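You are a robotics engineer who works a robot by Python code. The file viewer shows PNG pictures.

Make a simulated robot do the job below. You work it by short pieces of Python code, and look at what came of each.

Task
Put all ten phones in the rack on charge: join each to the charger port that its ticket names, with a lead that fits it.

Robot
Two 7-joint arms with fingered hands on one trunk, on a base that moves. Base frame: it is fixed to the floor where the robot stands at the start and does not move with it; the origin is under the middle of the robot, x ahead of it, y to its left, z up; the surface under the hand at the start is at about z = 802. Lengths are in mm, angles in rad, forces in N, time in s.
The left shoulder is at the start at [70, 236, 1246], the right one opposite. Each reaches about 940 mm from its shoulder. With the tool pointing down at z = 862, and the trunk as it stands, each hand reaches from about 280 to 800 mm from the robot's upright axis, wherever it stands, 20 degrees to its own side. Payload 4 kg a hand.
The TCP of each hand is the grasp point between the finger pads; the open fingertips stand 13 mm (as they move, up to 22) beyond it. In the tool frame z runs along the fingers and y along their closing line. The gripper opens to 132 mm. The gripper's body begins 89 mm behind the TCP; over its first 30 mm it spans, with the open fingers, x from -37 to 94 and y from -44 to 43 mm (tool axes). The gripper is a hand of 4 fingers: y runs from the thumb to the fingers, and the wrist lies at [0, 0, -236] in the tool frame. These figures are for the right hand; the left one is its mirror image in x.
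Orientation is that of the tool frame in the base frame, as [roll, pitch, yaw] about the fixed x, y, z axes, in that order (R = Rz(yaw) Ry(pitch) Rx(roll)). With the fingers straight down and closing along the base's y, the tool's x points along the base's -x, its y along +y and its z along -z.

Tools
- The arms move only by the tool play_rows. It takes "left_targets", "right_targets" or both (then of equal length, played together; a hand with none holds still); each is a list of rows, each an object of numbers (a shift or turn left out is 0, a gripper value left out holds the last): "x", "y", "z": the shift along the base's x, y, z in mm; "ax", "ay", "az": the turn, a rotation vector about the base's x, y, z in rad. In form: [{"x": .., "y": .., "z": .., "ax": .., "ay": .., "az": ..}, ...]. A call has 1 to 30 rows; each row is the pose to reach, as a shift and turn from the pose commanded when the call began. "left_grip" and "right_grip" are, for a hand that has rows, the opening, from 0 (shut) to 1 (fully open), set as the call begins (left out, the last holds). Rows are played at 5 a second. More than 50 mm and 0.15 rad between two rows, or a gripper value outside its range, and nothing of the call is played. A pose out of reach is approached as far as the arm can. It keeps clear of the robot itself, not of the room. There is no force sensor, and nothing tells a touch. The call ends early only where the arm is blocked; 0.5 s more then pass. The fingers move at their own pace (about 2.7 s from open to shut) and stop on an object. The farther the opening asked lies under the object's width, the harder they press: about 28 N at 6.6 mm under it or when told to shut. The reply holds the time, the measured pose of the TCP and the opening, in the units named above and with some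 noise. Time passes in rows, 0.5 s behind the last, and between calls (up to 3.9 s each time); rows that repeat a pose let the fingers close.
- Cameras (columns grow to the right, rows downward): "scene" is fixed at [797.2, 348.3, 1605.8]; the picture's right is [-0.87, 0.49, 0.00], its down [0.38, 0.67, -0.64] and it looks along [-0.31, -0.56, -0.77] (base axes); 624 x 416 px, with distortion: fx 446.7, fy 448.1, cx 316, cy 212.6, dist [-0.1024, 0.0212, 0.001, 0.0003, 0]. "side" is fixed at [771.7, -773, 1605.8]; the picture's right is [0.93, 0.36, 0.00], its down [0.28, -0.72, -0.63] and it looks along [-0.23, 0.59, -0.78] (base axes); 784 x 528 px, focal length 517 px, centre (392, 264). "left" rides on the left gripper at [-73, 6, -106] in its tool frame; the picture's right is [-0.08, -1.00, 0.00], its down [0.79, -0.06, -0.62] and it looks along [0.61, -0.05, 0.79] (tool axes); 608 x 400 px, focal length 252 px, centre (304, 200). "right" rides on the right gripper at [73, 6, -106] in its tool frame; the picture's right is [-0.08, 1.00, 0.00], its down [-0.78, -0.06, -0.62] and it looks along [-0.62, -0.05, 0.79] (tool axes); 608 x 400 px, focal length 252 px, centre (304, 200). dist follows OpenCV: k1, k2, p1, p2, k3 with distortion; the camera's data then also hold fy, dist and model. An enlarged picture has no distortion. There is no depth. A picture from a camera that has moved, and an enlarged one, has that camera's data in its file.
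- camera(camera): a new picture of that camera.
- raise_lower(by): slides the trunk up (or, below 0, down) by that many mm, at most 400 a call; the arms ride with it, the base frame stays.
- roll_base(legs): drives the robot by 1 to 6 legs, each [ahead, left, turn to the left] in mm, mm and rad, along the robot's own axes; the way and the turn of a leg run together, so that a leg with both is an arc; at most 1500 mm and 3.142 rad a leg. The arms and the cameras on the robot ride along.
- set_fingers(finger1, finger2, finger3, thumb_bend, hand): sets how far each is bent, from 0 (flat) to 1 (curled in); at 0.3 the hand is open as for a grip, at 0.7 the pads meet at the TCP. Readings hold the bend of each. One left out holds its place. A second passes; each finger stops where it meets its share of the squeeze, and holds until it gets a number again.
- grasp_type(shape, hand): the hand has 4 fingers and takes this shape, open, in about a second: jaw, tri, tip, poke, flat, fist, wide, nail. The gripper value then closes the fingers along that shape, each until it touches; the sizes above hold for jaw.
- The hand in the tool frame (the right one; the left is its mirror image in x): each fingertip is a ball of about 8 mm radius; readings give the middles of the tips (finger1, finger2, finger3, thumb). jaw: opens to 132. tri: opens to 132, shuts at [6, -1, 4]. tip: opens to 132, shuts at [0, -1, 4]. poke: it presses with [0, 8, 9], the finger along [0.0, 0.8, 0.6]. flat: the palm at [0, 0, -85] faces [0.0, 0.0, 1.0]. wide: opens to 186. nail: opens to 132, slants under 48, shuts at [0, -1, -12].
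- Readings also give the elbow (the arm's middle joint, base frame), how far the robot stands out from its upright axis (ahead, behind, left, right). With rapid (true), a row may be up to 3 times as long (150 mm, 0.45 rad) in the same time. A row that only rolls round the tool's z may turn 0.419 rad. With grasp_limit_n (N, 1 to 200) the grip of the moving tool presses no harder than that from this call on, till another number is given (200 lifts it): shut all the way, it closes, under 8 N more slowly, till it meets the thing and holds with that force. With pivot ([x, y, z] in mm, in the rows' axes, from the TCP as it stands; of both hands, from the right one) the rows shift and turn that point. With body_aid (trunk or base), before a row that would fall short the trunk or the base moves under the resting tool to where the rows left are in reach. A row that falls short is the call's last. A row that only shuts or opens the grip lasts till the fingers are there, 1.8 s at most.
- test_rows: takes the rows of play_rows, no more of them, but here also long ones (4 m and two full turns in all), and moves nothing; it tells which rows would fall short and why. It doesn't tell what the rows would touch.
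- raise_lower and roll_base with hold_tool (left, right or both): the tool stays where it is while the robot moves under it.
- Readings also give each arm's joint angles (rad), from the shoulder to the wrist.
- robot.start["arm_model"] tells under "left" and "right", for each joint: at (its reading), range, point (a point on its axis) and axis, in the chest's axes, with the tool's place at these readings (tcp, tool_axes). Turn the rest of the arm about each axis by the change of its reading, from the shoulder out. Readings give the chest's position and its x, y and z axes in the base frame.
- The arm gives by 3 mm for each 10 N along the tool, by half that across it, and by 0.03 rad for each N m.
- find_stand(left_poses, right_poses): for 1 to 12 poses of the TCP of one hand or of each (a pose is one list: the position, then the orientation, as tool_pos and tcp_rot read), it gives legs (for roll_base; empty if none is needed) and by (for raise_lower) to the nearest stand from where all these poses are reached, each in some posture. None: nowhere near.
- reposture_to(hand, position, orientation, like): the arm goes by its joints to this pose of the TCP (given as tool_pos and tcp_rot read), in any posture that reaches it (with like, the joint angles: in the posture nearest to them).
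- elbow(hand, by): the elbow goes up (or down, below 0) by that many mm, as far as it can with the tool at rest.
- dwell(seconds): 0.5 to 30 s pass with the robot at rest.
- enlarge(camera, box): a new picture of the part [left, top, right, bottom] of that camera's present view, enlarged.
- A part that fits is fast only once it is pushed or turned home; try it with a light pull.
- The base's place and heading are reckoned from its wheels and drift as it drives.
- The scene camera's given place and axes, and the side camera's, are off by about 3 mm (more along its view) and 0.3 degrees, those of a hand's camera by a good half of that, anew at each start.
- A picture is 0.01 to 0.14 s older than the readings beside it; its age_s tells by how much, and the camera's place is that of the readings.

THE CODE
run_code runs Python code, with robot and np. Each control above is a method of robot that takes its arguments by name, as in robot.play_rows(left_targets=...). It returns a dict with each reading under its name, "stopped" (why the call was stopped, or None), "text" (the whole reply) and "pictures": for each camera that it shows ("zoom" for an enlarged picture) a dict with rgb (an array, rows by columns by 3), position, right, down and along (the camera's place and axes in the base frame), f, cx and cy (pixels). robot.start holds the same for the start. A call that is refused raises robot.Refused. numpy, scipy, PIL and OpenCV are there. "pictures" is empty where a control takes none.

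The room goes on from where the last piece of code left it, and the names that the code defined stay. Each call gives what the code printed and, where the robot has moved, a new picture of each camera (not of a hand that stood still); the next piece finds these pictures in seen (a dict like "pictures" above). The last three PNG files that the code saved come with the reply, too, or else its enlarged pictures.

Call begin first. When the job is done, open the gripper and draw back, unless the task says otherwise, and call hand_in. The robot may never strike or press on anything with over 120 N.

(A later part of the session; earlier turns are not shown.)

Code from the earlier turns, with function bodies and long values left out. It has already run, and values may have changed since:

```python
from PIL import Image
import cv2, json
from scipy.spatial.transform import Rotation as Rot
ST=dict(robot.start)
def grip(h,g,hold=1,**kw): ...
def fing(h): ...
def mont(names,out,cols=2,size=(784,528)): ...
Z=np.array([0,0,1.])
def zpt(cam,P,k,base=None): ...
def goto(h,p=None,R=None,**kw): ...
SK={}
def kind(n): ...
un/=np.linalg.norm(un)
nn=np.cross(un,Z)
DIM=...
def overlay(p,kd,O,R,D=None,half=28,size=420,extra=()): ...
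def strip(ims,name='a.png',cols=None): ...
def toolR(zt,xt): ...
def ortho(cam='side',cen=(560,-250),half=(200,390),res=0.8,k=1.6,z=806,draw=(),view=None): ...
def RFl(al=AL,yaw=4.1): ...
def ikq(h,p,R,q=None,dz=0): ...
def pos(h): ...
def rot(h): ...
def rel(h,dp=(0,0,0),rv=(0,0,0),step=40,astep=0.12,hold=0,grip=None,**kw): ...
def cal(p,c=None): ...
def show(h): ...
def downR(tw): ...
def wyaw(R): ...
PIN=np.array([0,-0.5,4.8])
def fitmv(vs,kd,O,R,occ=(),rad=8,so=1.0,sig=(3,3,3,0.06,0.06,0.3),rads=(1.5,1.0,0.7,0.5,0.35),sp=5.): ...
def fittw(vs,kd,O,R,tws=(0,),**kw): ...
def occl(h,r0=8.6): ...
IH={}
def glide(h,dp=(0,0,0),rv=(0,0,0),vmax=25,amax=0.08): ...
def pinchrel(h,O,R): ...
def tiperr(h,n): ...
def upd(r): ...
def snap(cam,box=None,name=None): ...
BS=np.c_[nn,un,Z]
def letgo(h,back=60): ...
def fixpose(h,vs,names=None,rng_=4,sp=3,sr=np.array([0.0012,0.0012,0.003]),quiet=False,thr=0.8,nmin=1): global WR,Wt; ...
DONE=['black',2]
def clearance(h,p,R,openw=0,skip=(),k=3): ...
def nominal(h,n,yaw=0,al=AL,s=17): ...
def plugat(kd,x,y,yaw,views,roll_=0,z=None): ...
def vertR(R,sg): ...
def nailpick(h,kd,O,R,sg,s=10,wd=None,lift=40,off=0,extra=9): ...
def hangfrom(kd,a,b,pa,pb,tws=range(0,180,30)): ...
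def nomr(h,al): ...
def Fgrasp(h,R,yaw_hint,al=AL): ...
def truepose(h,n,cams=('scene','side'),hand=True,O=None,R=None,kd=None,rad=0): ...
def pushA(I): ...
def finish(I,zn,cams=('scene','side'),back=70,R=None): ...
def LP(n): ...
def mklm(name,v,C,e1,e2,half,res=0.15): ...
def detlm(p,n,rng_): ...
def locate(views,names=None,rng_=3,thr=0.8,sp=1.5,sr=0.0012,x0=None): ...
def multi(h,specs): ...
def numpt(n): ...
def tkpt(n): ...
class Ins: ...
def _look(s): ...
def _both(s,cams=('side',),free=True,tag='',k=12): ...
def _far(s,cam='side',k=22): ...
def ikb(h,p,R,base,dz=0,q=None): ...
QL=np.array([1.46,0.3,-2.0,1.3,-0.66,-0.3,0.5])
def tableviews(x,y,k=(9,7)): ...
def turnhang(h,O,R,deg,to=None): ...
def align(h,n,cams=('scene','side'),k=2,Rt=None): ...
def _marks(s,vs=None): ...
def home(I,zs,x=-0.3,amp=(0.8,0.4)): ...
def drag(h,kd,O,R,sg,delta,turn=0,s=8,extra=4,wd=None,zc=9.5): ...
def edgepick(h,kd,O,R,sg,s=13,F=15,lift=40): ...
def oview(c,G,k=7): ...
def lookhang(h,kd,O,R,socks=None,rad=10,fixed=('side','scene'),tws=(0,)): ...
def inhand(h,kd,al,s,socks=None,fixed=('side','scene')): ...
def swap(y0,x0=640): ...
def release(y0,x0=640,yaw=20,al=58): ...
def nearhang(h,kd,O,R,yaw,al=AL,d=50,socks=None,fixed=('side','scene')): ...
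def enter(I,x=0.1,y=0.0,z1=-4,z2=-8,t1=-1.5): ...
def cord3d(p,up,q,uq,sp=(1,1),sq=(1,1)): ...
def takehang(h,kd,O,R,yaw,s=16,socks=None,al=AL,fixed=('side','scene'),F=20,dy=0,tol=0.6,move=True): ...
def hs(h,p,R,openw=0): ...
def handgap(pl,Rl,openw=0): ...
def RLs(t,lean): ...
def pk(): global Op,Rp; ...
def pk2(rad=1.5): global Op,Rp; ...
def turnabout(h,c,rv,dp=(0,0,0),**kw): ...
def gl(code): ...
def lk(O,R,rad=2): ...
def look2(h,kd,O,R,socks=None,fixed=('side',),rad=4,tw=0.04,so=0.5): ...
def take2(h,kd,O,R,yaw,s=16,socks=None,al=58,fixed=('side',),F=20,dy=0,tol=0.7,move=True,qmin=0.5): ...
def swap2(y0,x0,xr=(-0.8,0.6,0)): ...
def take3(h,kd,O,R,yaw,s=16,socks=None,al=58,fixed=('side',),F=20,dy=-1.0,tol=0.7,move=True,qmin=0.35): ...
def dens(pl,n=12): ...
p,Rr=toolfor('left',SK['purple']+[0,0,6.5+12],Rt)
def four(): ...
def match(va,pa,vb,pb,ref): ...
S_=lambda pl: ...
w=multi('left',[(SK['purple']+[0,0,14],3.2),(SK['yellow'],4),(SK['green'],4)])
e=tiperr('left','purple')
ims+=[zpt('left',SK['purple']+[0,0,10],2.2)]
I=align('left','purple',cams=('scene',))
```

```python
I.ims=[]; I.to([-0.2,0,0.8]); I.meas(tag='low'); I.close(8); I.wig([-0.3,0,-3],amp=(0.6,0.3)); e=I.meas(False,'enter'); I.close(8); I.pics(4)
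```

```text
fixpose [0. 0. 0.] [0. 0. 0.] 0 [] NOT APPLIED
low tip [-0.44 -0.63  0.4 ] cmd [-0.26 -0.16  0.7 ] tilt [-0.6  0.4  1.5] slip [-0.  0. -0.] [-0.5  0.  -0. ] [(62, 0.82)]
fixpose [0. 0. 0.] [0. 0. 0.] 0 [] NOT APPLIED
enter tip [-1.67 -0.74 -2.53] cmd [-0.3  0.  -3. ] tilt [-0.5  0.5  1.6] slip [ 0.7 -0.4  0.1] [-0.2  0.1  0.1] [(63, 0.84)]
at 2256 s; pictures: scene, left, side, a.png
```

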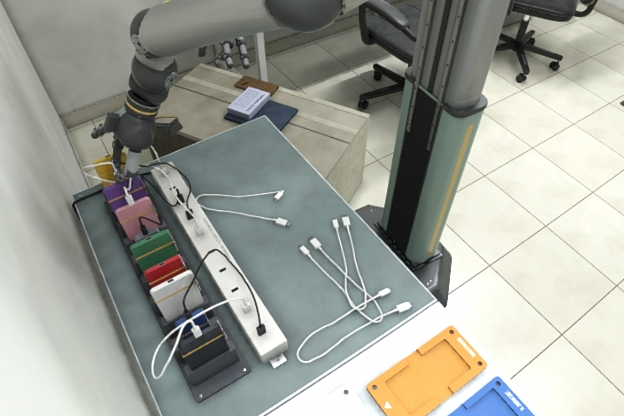

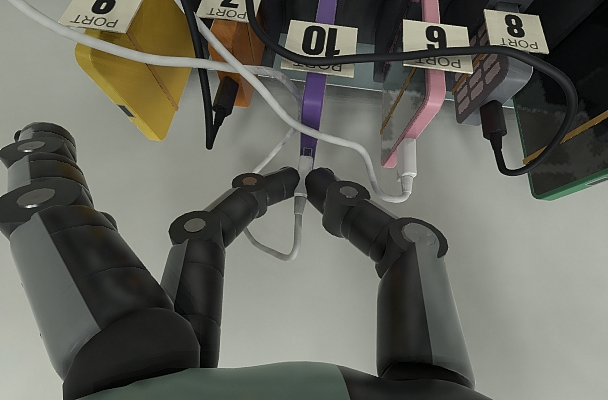

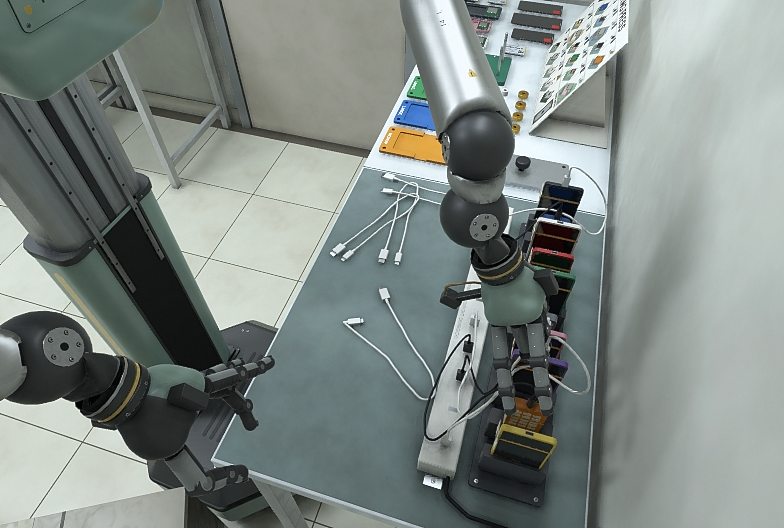

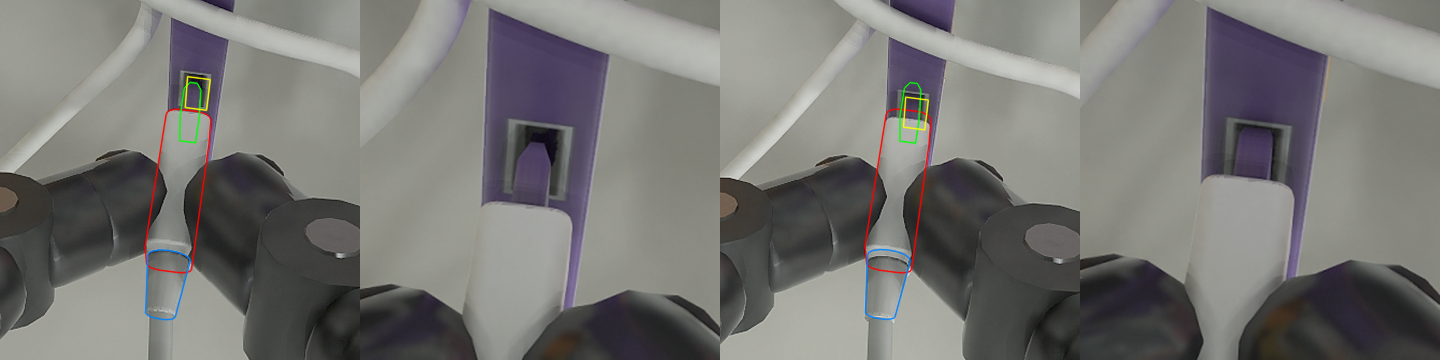

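```python
I.ims=[]; zz=[pos('left')[2]]
for z_ in (-6,-9,-12,-14.5):
    I.wig([-0.4,0,z_],amp=(0.6,0.3)); I.close(8); zz.append(pos('left')[2])
print(np.round(zz,1)); fing('left'); I.pics(4)
```

```text
[992.2 991.3 989.7 986.8 986. ]
left fingers w 99.9 bend [0.01, 0.7, 0.01, 0.69] tips [[-22.5, 102.8, -12.7], [-0.3, 8.7, 3.4], [23.0, 103.6, -13.2], [-0.4, -7.9, 2.3]] t 2264.7
at 2265 s; pictures: scene, left, side, a.png
```

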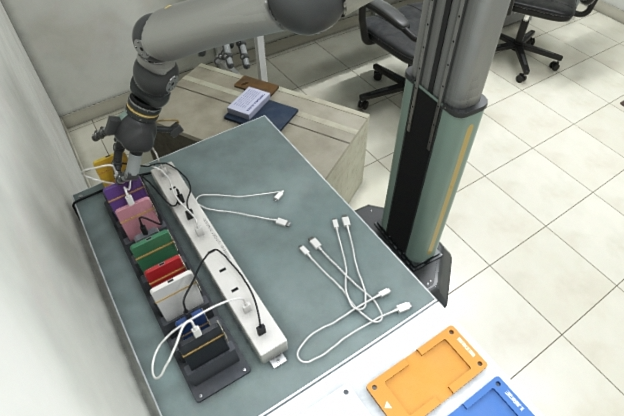

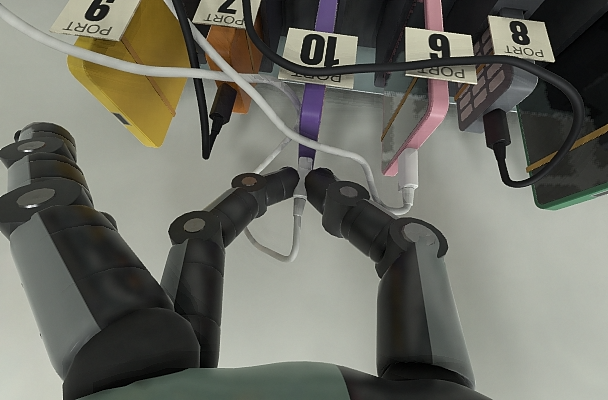

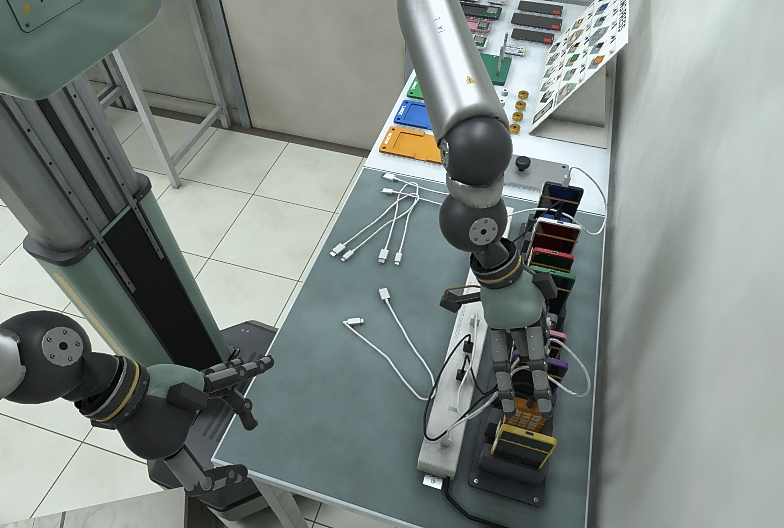

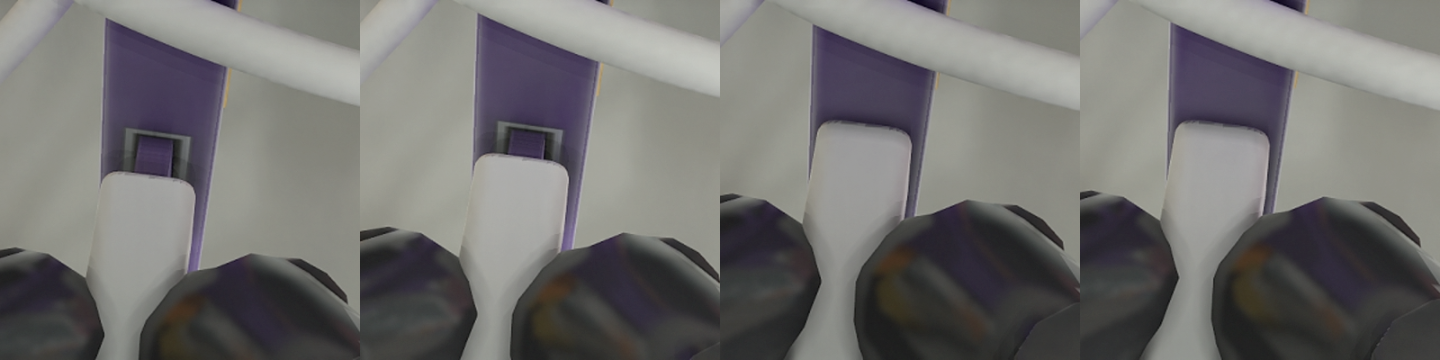

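```python
_letgo=letgo
def letgo(h,back=60):
    upd(robot.set_fingers(finger2=0.63,thumb_bend=0.62,hand=h)); fing(h)
    zt=rot(h)[:,2]; hz=zt*[1,1,0]; hz/=np.linalg.norm(hz)
    rel(h,-hz*16+[0,0,16],step=7); rel(h,-hz*(back-16)+[0,0,back*0.5],step=18)
O=finish(I,-8.0); DONE
```

```text
light pull: hand rose 2.6
left fingers w 113.8 bend [0.01, 0.63, 0.01, 0.61] tips [[-22.5, 102.8, -12.7], [0.7, 19.8, 4.5], [23.0, 103.6, -13.2], [0.0, -22.8, 2.7]] t 2269.9
tip [ 0.13 -0.53 -6.06] front [ 0.14 -0.55  0.44] tilt [-0.1  0.1  2.4] [(96, 0.64), (97, 0.65), (80, 0.9)]
at 2272 s; pictures: scene, left, side, a.png
```

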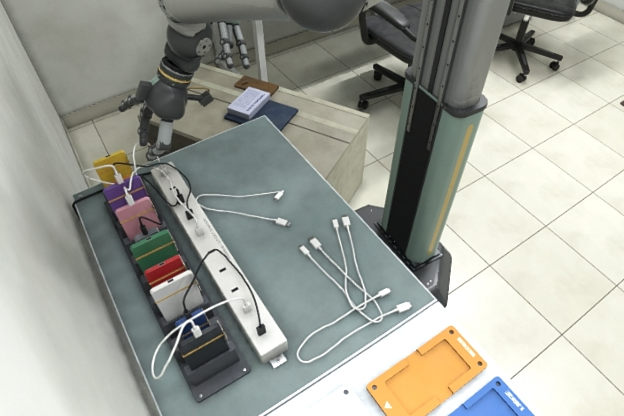

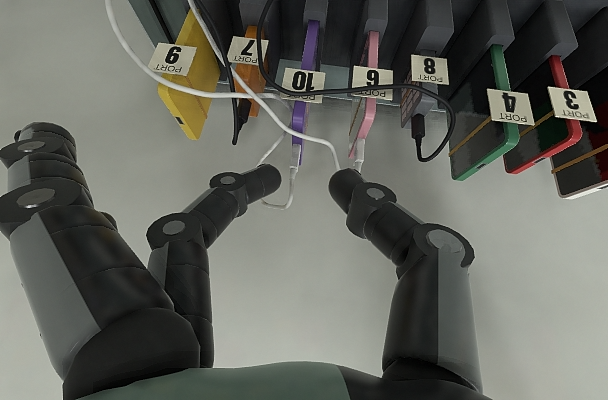

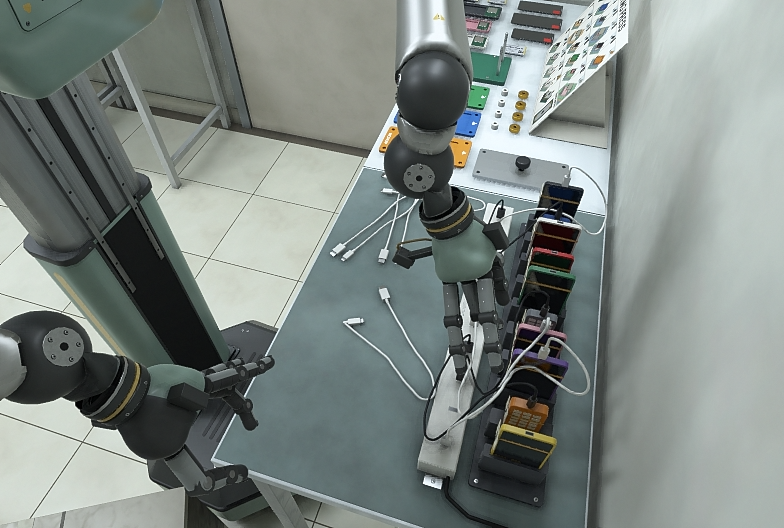

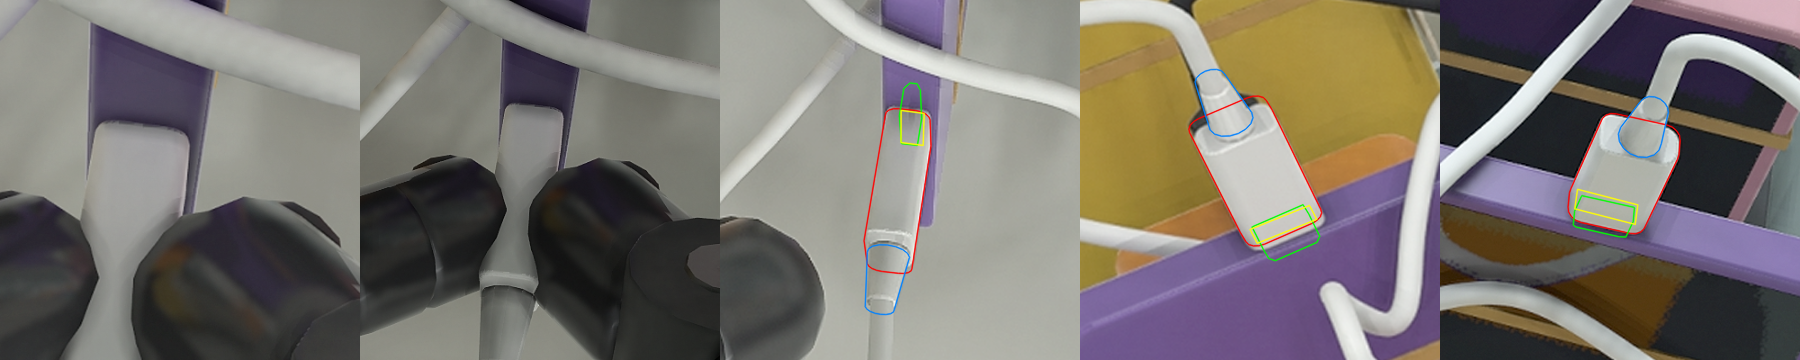

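```python
goto('left',[690,-300,1120],step=20); goto('left',[560,20,1130],RFl(58,-25),step=30); upd(robot.grasp_type(shape='tip',hand='left')); grip('left',0.3,hold=2,grasp_limit_n=200)
DIM['C']['T']=6.8
def check(n,cams=('scene','side'),k=10):
    kd=kind(n); G=SK[n]+[0,0,10]; vs=[cal(zpt(c,G,k)) for c in cams]
    O,R,q,_=fitmv(vs,kd,SK[n].copy(),downR(4.1),rad=0,so=0.1,sp=1.5,sig=(1,1,1.5,0.05,0.05,0.05),rads=(1.4,1.0,0.8,0.6,0.45,0.35))
    print(n,'front',(BS.T@(O-SK[n])).round(2),'tilt',np.degrees([R[:,0]@nn,R[:,0]@un]).round(1),q); return [overlay(x,kd,O,R,size=300) for x in vs]
ims=check('purple')+check('pink')+check('orange')+check(8); strip(ims,'b.png',cols=4)
im,p_=ortho('side',cen=(590,-330),half=(150,200),res=0.4,k=2.5); Image.fromarray(im).save('a.png')
```

```text
purple front [ 0.14 -0.26  1.29] tilt [0.  2.2] [(100, 0.62), (77, 0.84)]
pink front [-0.53 -1.41  0.64] tilt [-0.4 -2.2] [(91, 0.69), (84, 0.88)]
orange front [ 1.42  0.95 -2.38] tilt [2.1 1.8] [(104, 0.28), (63, 0.52)]
8 front [ 0.07  0.44 -0.94] tilt [0.2 0.5] [(115, 0.59), (88, 0.78)]
at 2282 s; pictures: scene, left, side, b.png, a.png
```

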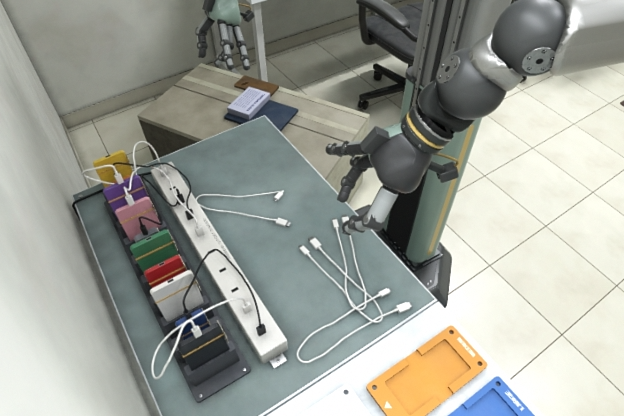

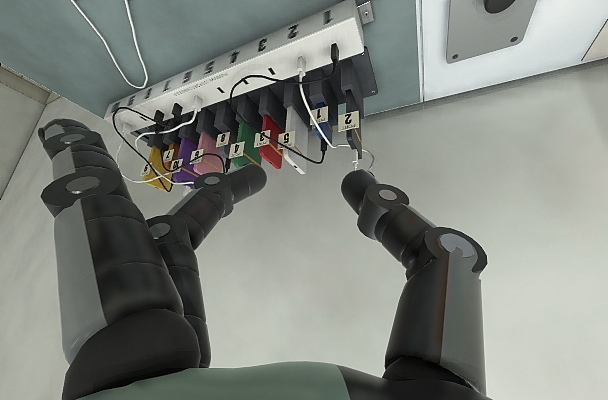

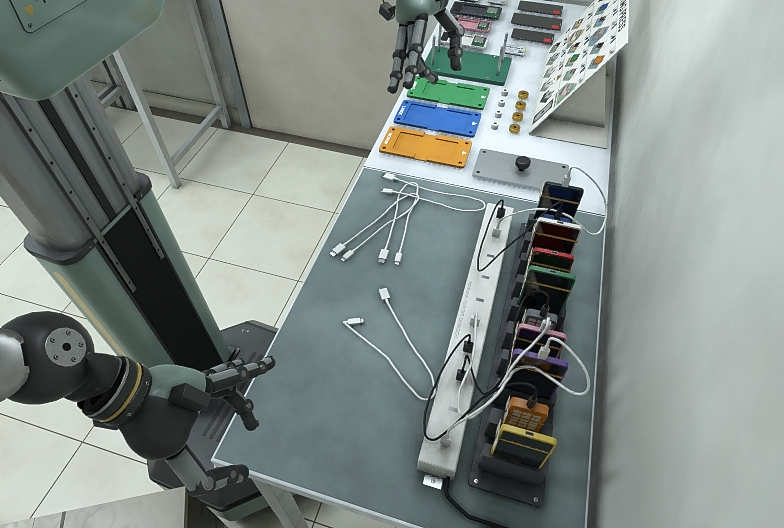

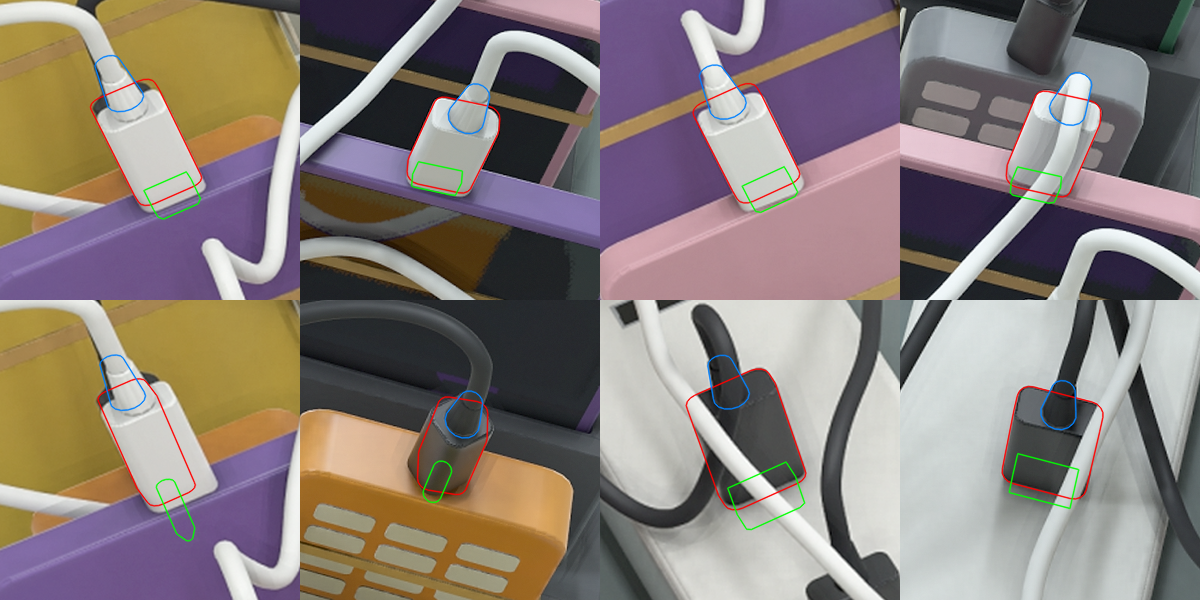

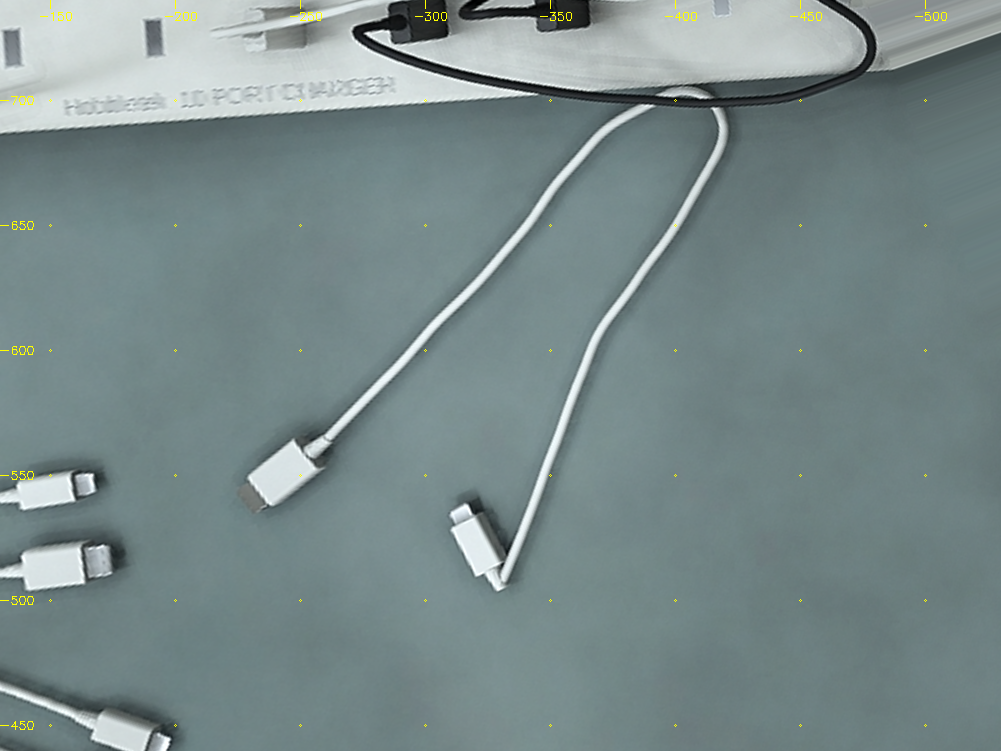

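```python
p,Rr=nominal('left','yellow',s=14); print(ikq('left',p,Rr,QL)[0:3],ikq('left',p+[0,0,30],Rr,QL)[0:3],clearance('left',p,Rr,k=4))
p,Rr=nominal('right',9,s=18); print(clearance('right',p,Rr,k=6))
tv=tableviews(548,-242); OA,RA=plugat('A',543,-234,128,tv)
goto('right',[540,-400,1000],toolR(-Z,np.array([-1,0.3,0])),step=30); goto('right',[548,-245,920],vertR(RA,1),step=25); show('right')
out=nailpick('right','A',OA,RA,1,s=13); fing('right'); show('right')
```

```text
(array([ 0.95, -0.3 , -1.02,  0.54, -0.34, -0.91, -0.19]), np.float64(0.0), 0.11) (array([ 0.98, -0.25, -1.03,  0.65, -0.47, -0.98, -0.06]), np.float64(0.0), 0.15) [(8.2, 'thumb', 'yellow'), (9.5, 'f2', 'yellow'), (28.5, 'thumb', 'orange_sr'), (31.8, 'thumb', 'yellow_tk')]
[(8.3, 'thumb', 'charger'), (10.3, 'f2', 'charger'), (11.7, 'f3', '7_sr'), (12.6, 'thumb', '10_sr'), (15.3, 'thumb', '10_plug'), (17.1, 'f2', '8_sr')]
A [ 544.91 -235.54  805.82] yaw 128.3 [(120, 0.83), (133, 0.89)]
right pos [ 545.8 -243.1  918.5] z [-0. -0. -1.] x [-0.62  0.78 -0.  ] w 39.6 q [ 1.21 -0.13 -1.86  1.27 -1.23 -0.27  2.31] elb [ 518. -514. 1330.] t 2285.9
 hover fit [ 545.44 -238.77  805.82] moved [ 0.5 -3.2  0. ] yaw 129.0 [(118, 0.87)]
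 down err [-0.54 -0.47 -1.5 ]
 width 12.0
 width 11.4
right nail w 11.4 bend [0.12, 0.73, 0.22, 0.55] tips [[22.3, 90.5, -3.2], [-0.1, 11.7, -11.1], [-23.5, 82.5, 2.1], [0.5, -17.0, -13.3]] t 2300.7
right pos [ 555.4 -248.3  837.8] z [-0.  0. -1.] x [-0.63  0.78  0.  ] w 11.4 q [ 1.09 -0.19 -1.98  1.   -1.06 -0.24  2.12] elb [ 494. -492. 1292.] t 2300.7
at 2301 s; pictures: scene, right, side, a.png
```

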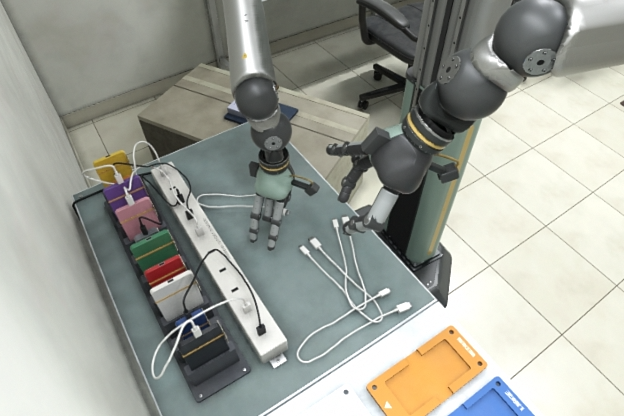

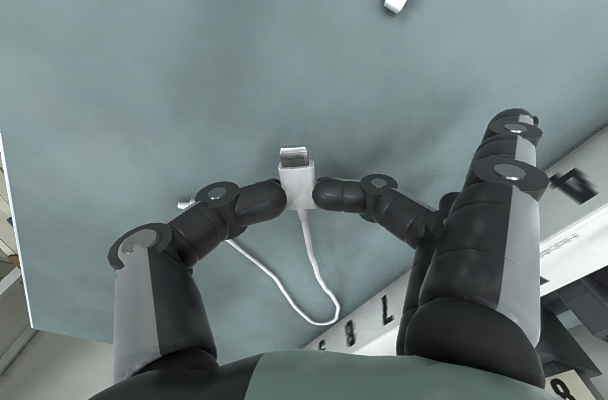

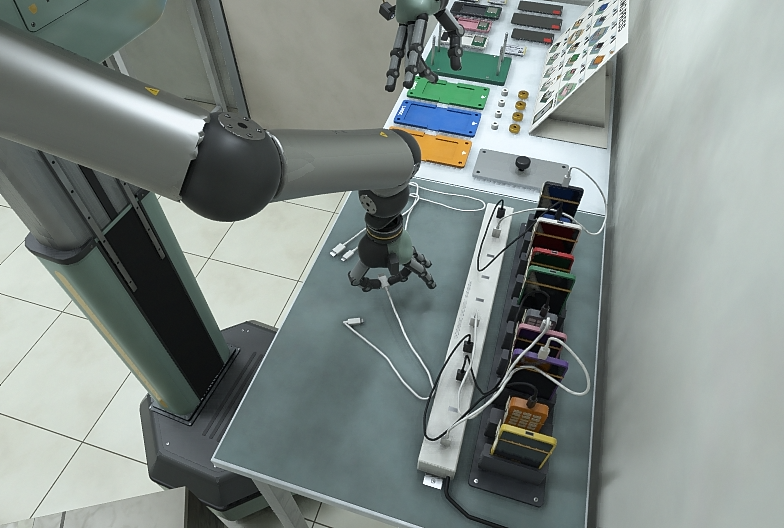

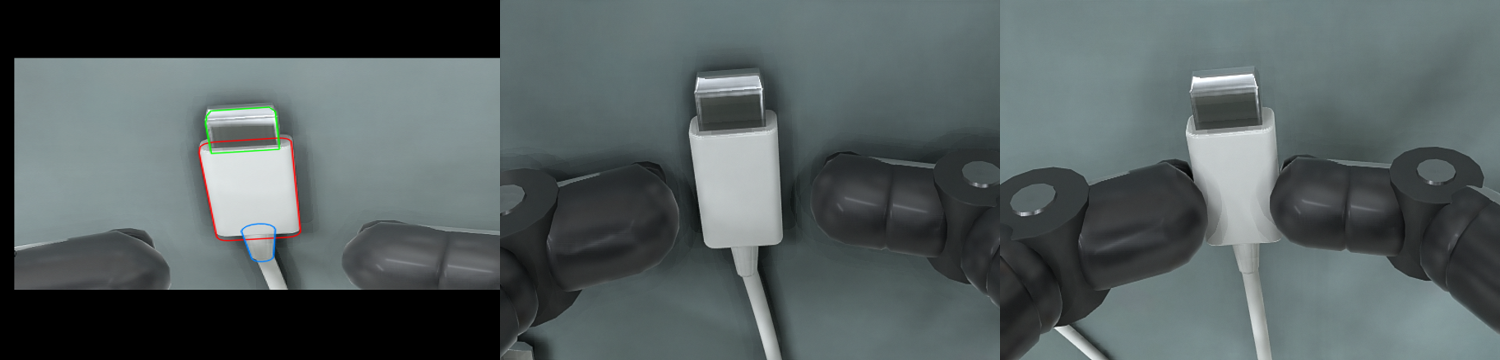

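```python
ims=[]
for t_ in ([575,-290,1020],[575,-330,1200],[590,-325,1305]):
    glide('right',np.array(t_)-pos('right'),vmax=24); ims.append(cv2.resize(snap('right',[244,130,364,250])['rgb'],(300,300))); print(ST['right_width'])
upd(robot.dwell(seconds=2)); show('right'); strip(ims,'b.png')
HP=np.array([605,-345,885.]); a=cal(zpt('side',HP,3.5)); b=cal(zpt('scene',HP,3.5)); mont([a,b],'a.png')
```

```text
11.4
11.3
11.3
right pos [ 590.6 -326.  1303.2] z [-0. -0. -1.] x [-0.63  0.78  0.  ] w 11.3 q [ 2.22  0.14 -1.87  1.76 -1.24  0.6   2.52] elb [ 483. -602. 1662.] t 2312.2
at 2313 s; pictures: scene, right, side, b.png, a.png
```

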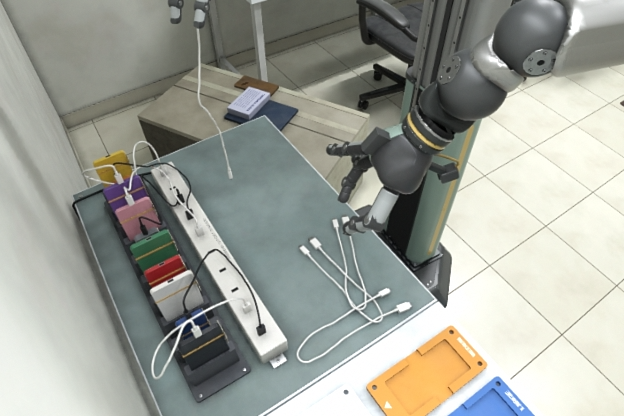

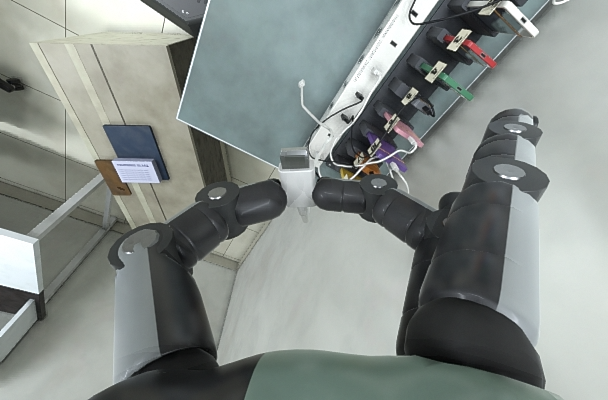

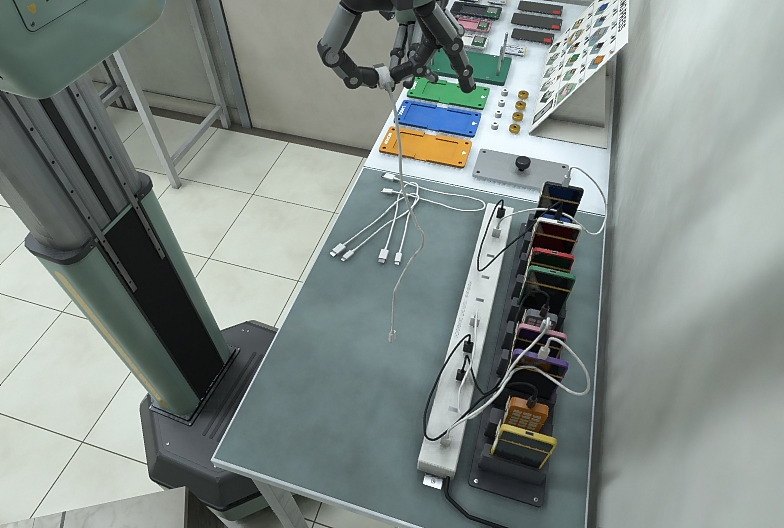

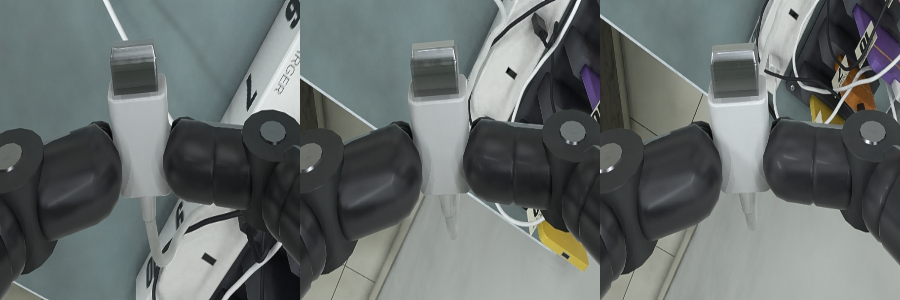

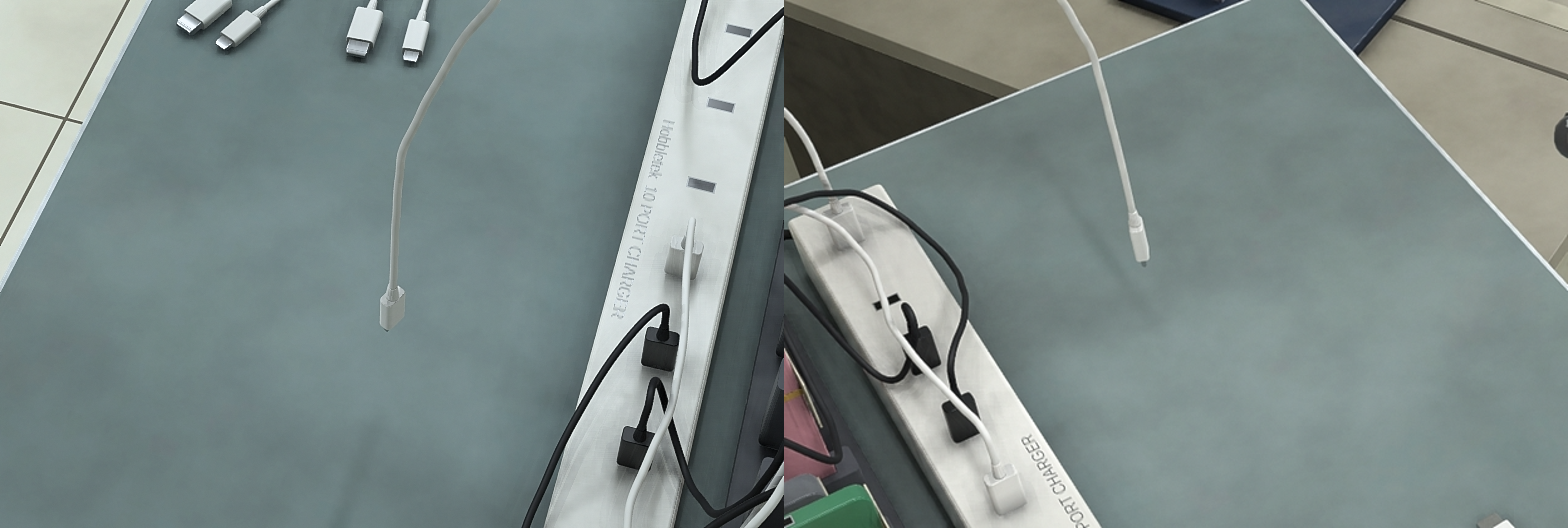

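```python
O,R,ims=hangfrom('C',a,b,(393,307),(355,240)); yw=wyaw(R); yw=yw-180 if yw>20 else yw
Rg=Fgrasp('left',R,yw,58); G=O-16*R[:,0]; o1=ikq('left',G-Rg@PIN,Rg,[1.3,0.37,-2.12,1.19,-0.64,0.49,-0.94]); print(yw,o1[1:])
if o1[1]<1 and o1[2]>0.1:
    goto('left',[610,-180,1000],RFl(58,-100),step=30,astep=0.14)
    out=nearhang('left','C',O,R,yw,al=58,d=30,socks=None,fixed=('side',))
    if out:
        O2,R2,i2=out; strip(ims+i2,'b.png')
        if np.linalg.norm(O2-O)<5: print(take3('left','C',O2,R,yw,s=15.5,fixed=('side',),dy=-1.5))
fing('right')
```

```text
fit [ 614.77 -369.46  876.56] axis [-0.01  0.03 -1.  ] wyaw 68.0 [(61, 0.77), (83, 0.83)] offs [1.7]
-112.01444280425042 (np.float64(0.0), 0.41, array([ 508.,  -76., 1297.]))
left pos [ 627.6 -339.7  897.6] z [-0.29 -0.43 -0.85] x [-0.31 -0.8   0.51] w 39.2 q [ 1.26  0.23 -2.03  1.08 -0.78  0.48 -1.02] elb [ 523.  -60. 1340.] t 2318.8
fit [ 620.8  -372.92  874.6 ] axis [ 0.    0.01 -1.  ] wyaw 66.1 [(102, 0.86), (63, 0.84)] offs [0.1]
right nail w 11.1 bend [0.12, 0.73, 0.22, 0.55] tips [[22.3, 90.5, -3.2], [-0.1, 11.7, -11.1], [-23.5, 82.5, 2.1], [0.0, -17.1, -12.3]] t 2319.8
at 2320 s; pictures: scene, left, side, b.png
```

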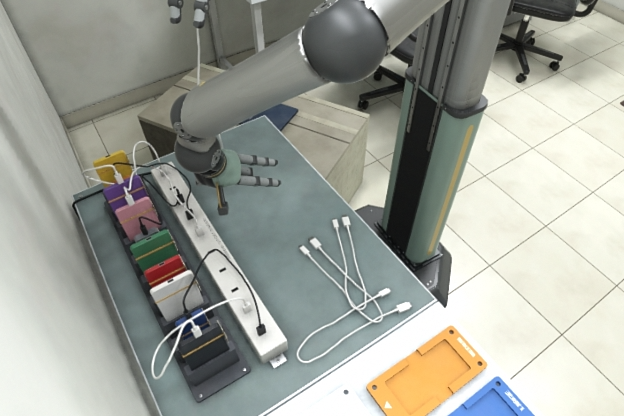

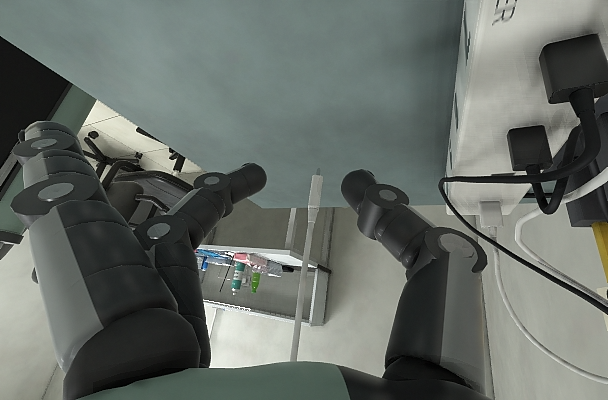

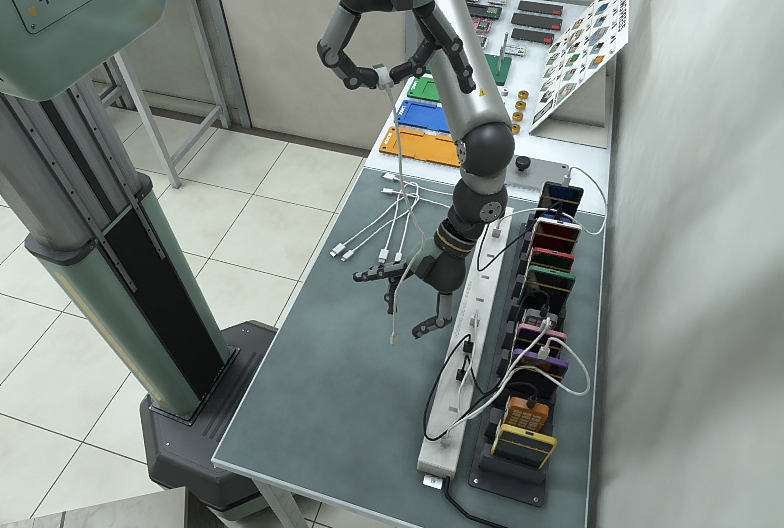

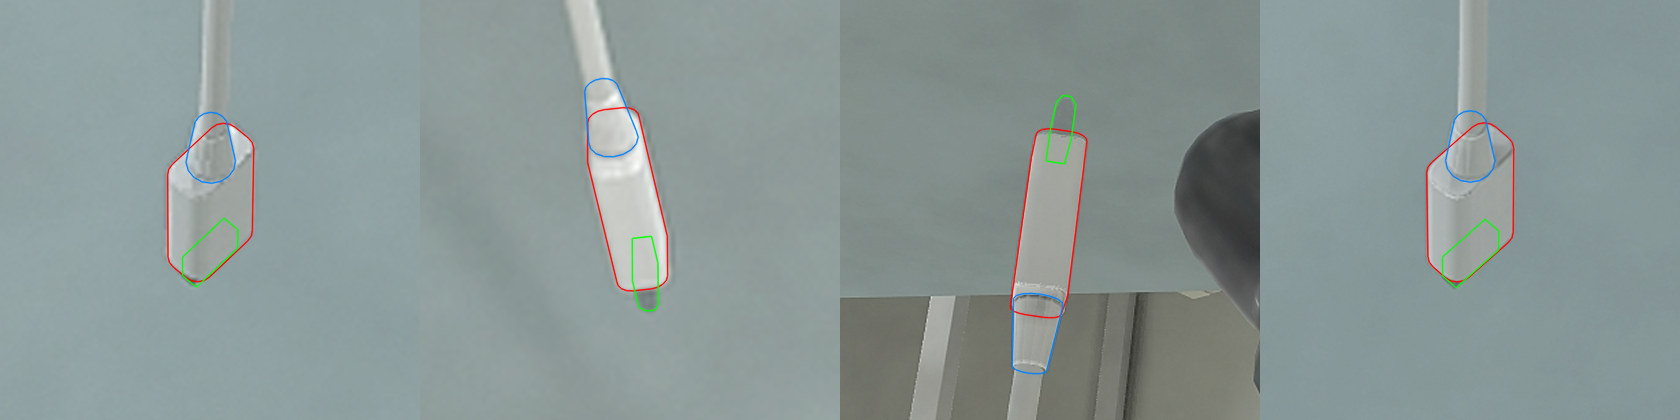

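```python
print(take3('left','C',O2,downR(67),-113,s=15.5,fixed=('side',),dy=-1.5)); fing('right')
```

```text
fit [ 620.4 -373.4  875.5] [-0. -0. -1.] 70.9 [(102, 0.92), (65, 0.58)]
 pinch error 0 [-0.54 -0.44  0.16]
left tip w 8.9 bend [0.09, 0.68, 0.09, 0.67] tips [[-23.0, 94.3, -6.2], [-0.2, 11.8, 5.1], [22.8, 95.0, -5.5], [-0.4, -14.2, 2.4]] t 2324.7
 fit [ 621.9 -376.7  873.6] [ 0.03 -0.07 -1.  ] 67.5 [(89, 0.48), (52, 0.81)]
 pinch error 1 [-2.8  -2.01 -1.55]
 fit [ 621.3 -373.   873.4] [ 0.07 -0.06 -1.  ] 65.4 [(100, 0.86), (65, 0.6)]
 pinch error 1 [-0.62  2.53  2.22]
 fit [ 620.5 -370.5  873.6] [ 0.06 -0.07 -1.  ] 66.7 [(100, 0.65), (68, 0.79)]
 pinch error 1 [0.4  2.41 2.27]
 fit [ 619.1 -368.8  871.7] [ 0.07 -0.07 -1.  ] 67.4 [(99, 0.65), (65, 0.75)]
 pinch error 1 [-1.12  1.71  2.09]
 fit [ 617.9 -367.7  870.9] [ 0.06 -0.04 -1.  ] 67.7 [(90, 0.36), (63, 0.7)]
 pinch error 1 [-1.6  -0.1   2.71]
 fit [ 615.9 -366.5  870.2] [ 0.03 -0.02 -1.  ] 73.5 [(90, 0.42), (61, 0.75)]
 pinch error 1 [-0.67  0.54  2.65]
 fit [ 614.3 -364.1  870. ] [ 0.03 -0.   -1.  ] 70.7 [(91, 0.45), (63, 0.75)]
 pinch error 1 [-0.49  0.42  2.68]
too far off
None
right nail w 9.6 bend [0.12, 0.73, 0.22, 0.55] tips [[22.3, 90.5, -3.2], [-0.1, 11.7, -11.1], [-23.5, 82.5, 2.1], [0.0, -17.1, -12.3]] t 2342.2
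at 2343 s; pictures: scene, left, side, a.png
```

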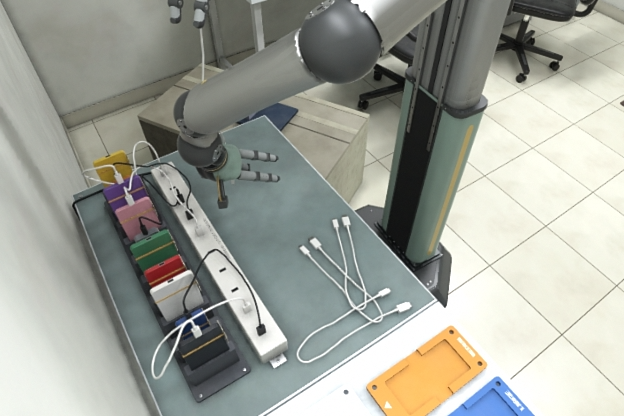

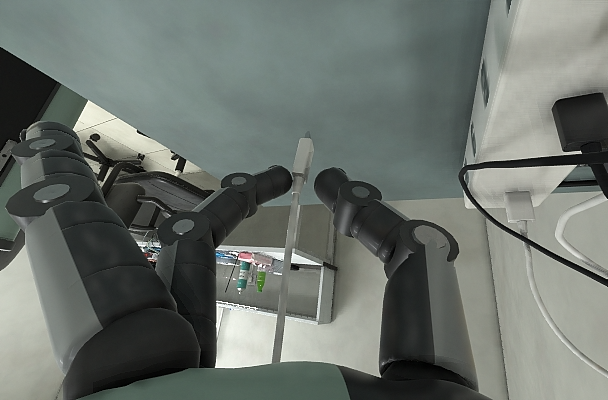

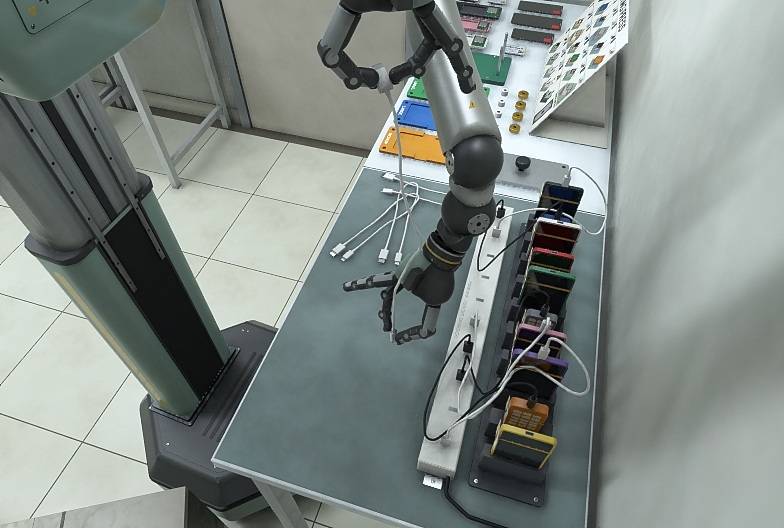

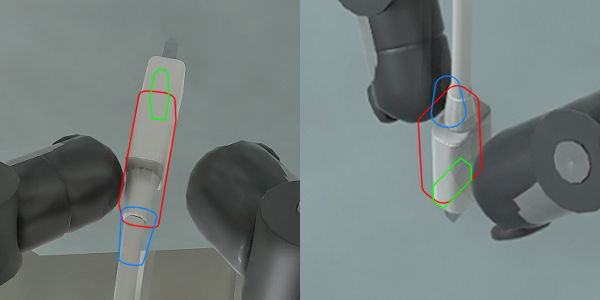

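```python
O,R,q,ims=look2('left','C',np.array([613.5,-363,864.]),Rot.from_rotvec([0,0,0]).as_matrix()@downR(68),None,('side',),rad=5,tw=0.1)
sg=np.sign(rot('left')[:,2]@R[:,1]); e=pinchrel('left',O,R)+[15,1.5*sg,0]; print(e*[1,sg,1])
if q[0][1]>0.6:
    rel('left',-R@(e*[1,1,0.3]),hold=2)
    O,R,q,i2=look2('left','C',O,R,None,('side',),rad=3,tw=0.1); e=pinchrel('left',O,R)+[15,1.5*sg,0]; print(e*[1,sg,1]); ims+=i2
    if q[0][1]>0.5 and abs(e[0])<3 and abs(e[1])<1.8:
        grip('left',2.8/132,hold=5); fing('left'); ims+=inhand('left','C',58,15,fixed=('side',))
fing('right'); strip([cv2.resize(x,(300,300)) for x in ims])
```

```text
fit [ 616.4 -361.9  862.1] [ 0.06 -0.06 -1.  ] 70.4 [(93, 0.7), (54, 0.76)]
[-8.58  4.45  3.33]
 fit [ 615.5 -365.4  863.2] [ 0.04 -0.15 -0.99] 66.3 [(92, 0.36), (75, 0.41)]
[ 1.63 -1.94  2.23]
right nail w 9.9 bend [0.12, 0.73, 0.22, 0.55] tips [[22.3, 90.5, -3.2], [-0.1, 11.7, -11.1], [-23.5, 82.5, 2.1], [0.0, -17.1, -12.3]] t 2350.4
at 2352 s; pictures: scene, left, side, a.png
```

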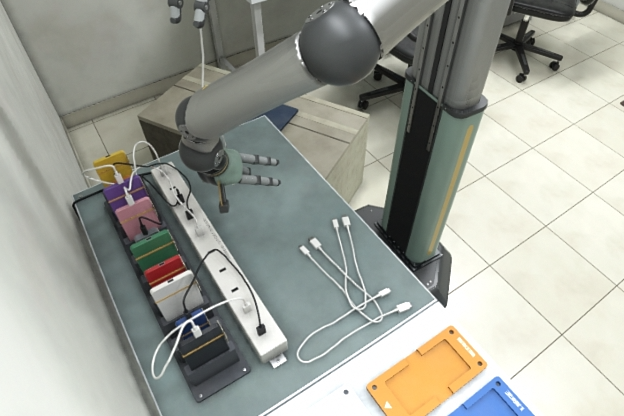

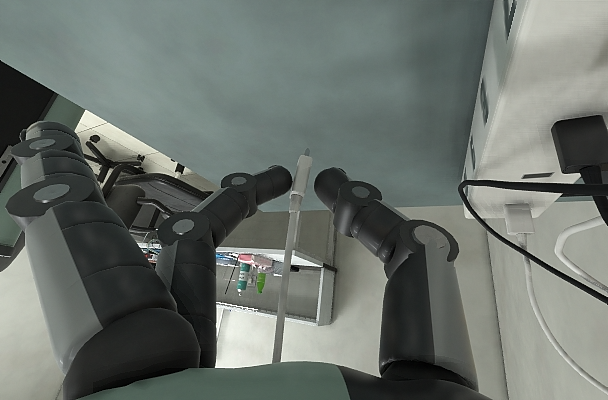

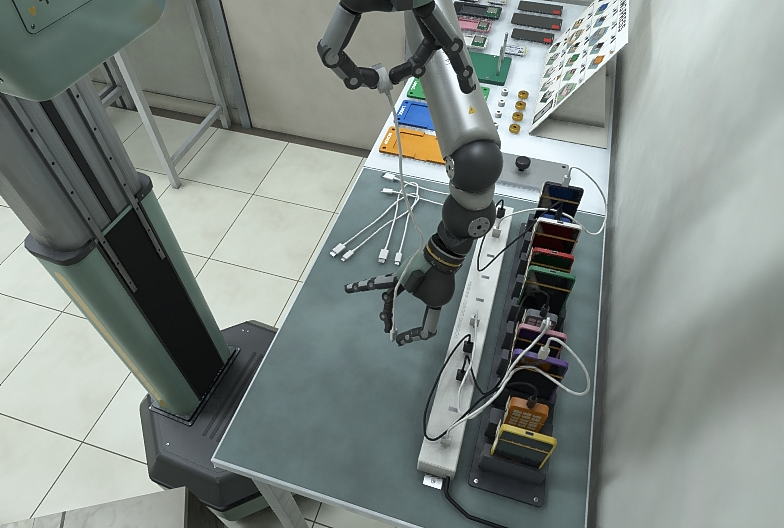

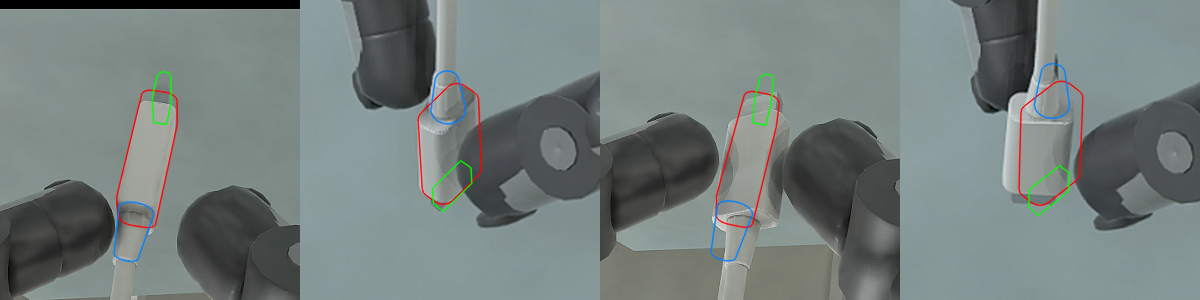

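```python
G=np.array([615.5,-365,875.]); vs=[cal(zpt('left',G,3.6)),cal(zpt('side',G,7))]
O,R,ims=fittw(vs,'C',np.array([615.,-364.5,864.]),downR(68),tws=(-40,-20,0,20,40),so=0.5,rad=5,sp=10,occ=occl('left'),sig=(3,3,3,0.1,0.1,0.2))
sg=np.sign(rot('left')[:,2]@R[:,1]); print((pinchrel('left',O,R))*[1,sg,1]); fing('right'); strip(ims+[cv2.resize(snap('right',[244,130,364,250])['rgb'],(420,420)),cv2.resize(zpt('side',[620,-350,1000],3)['rgb'][:,128:656],(420,420))])
```

```text
fit [ 619.86 -364.28  869.45] axis [ 0.06  0.03 -1.  ] wyaw 71.4 [(93, 0.17), (55, 0.78)] offs [4.0]
[-6.82 -2.93 -1.94]
right nail w 9.9 bend [0.12, 0.73, 0.22, 0.55] tips [[22.3, 90.5, -3.2], [-0.1, 11.7, -11.1], [-23.5, 82.5, 2.1], [0.0, -17.1, -12.3]] t 2350.4
at 2361 s; pictures: a.png
```

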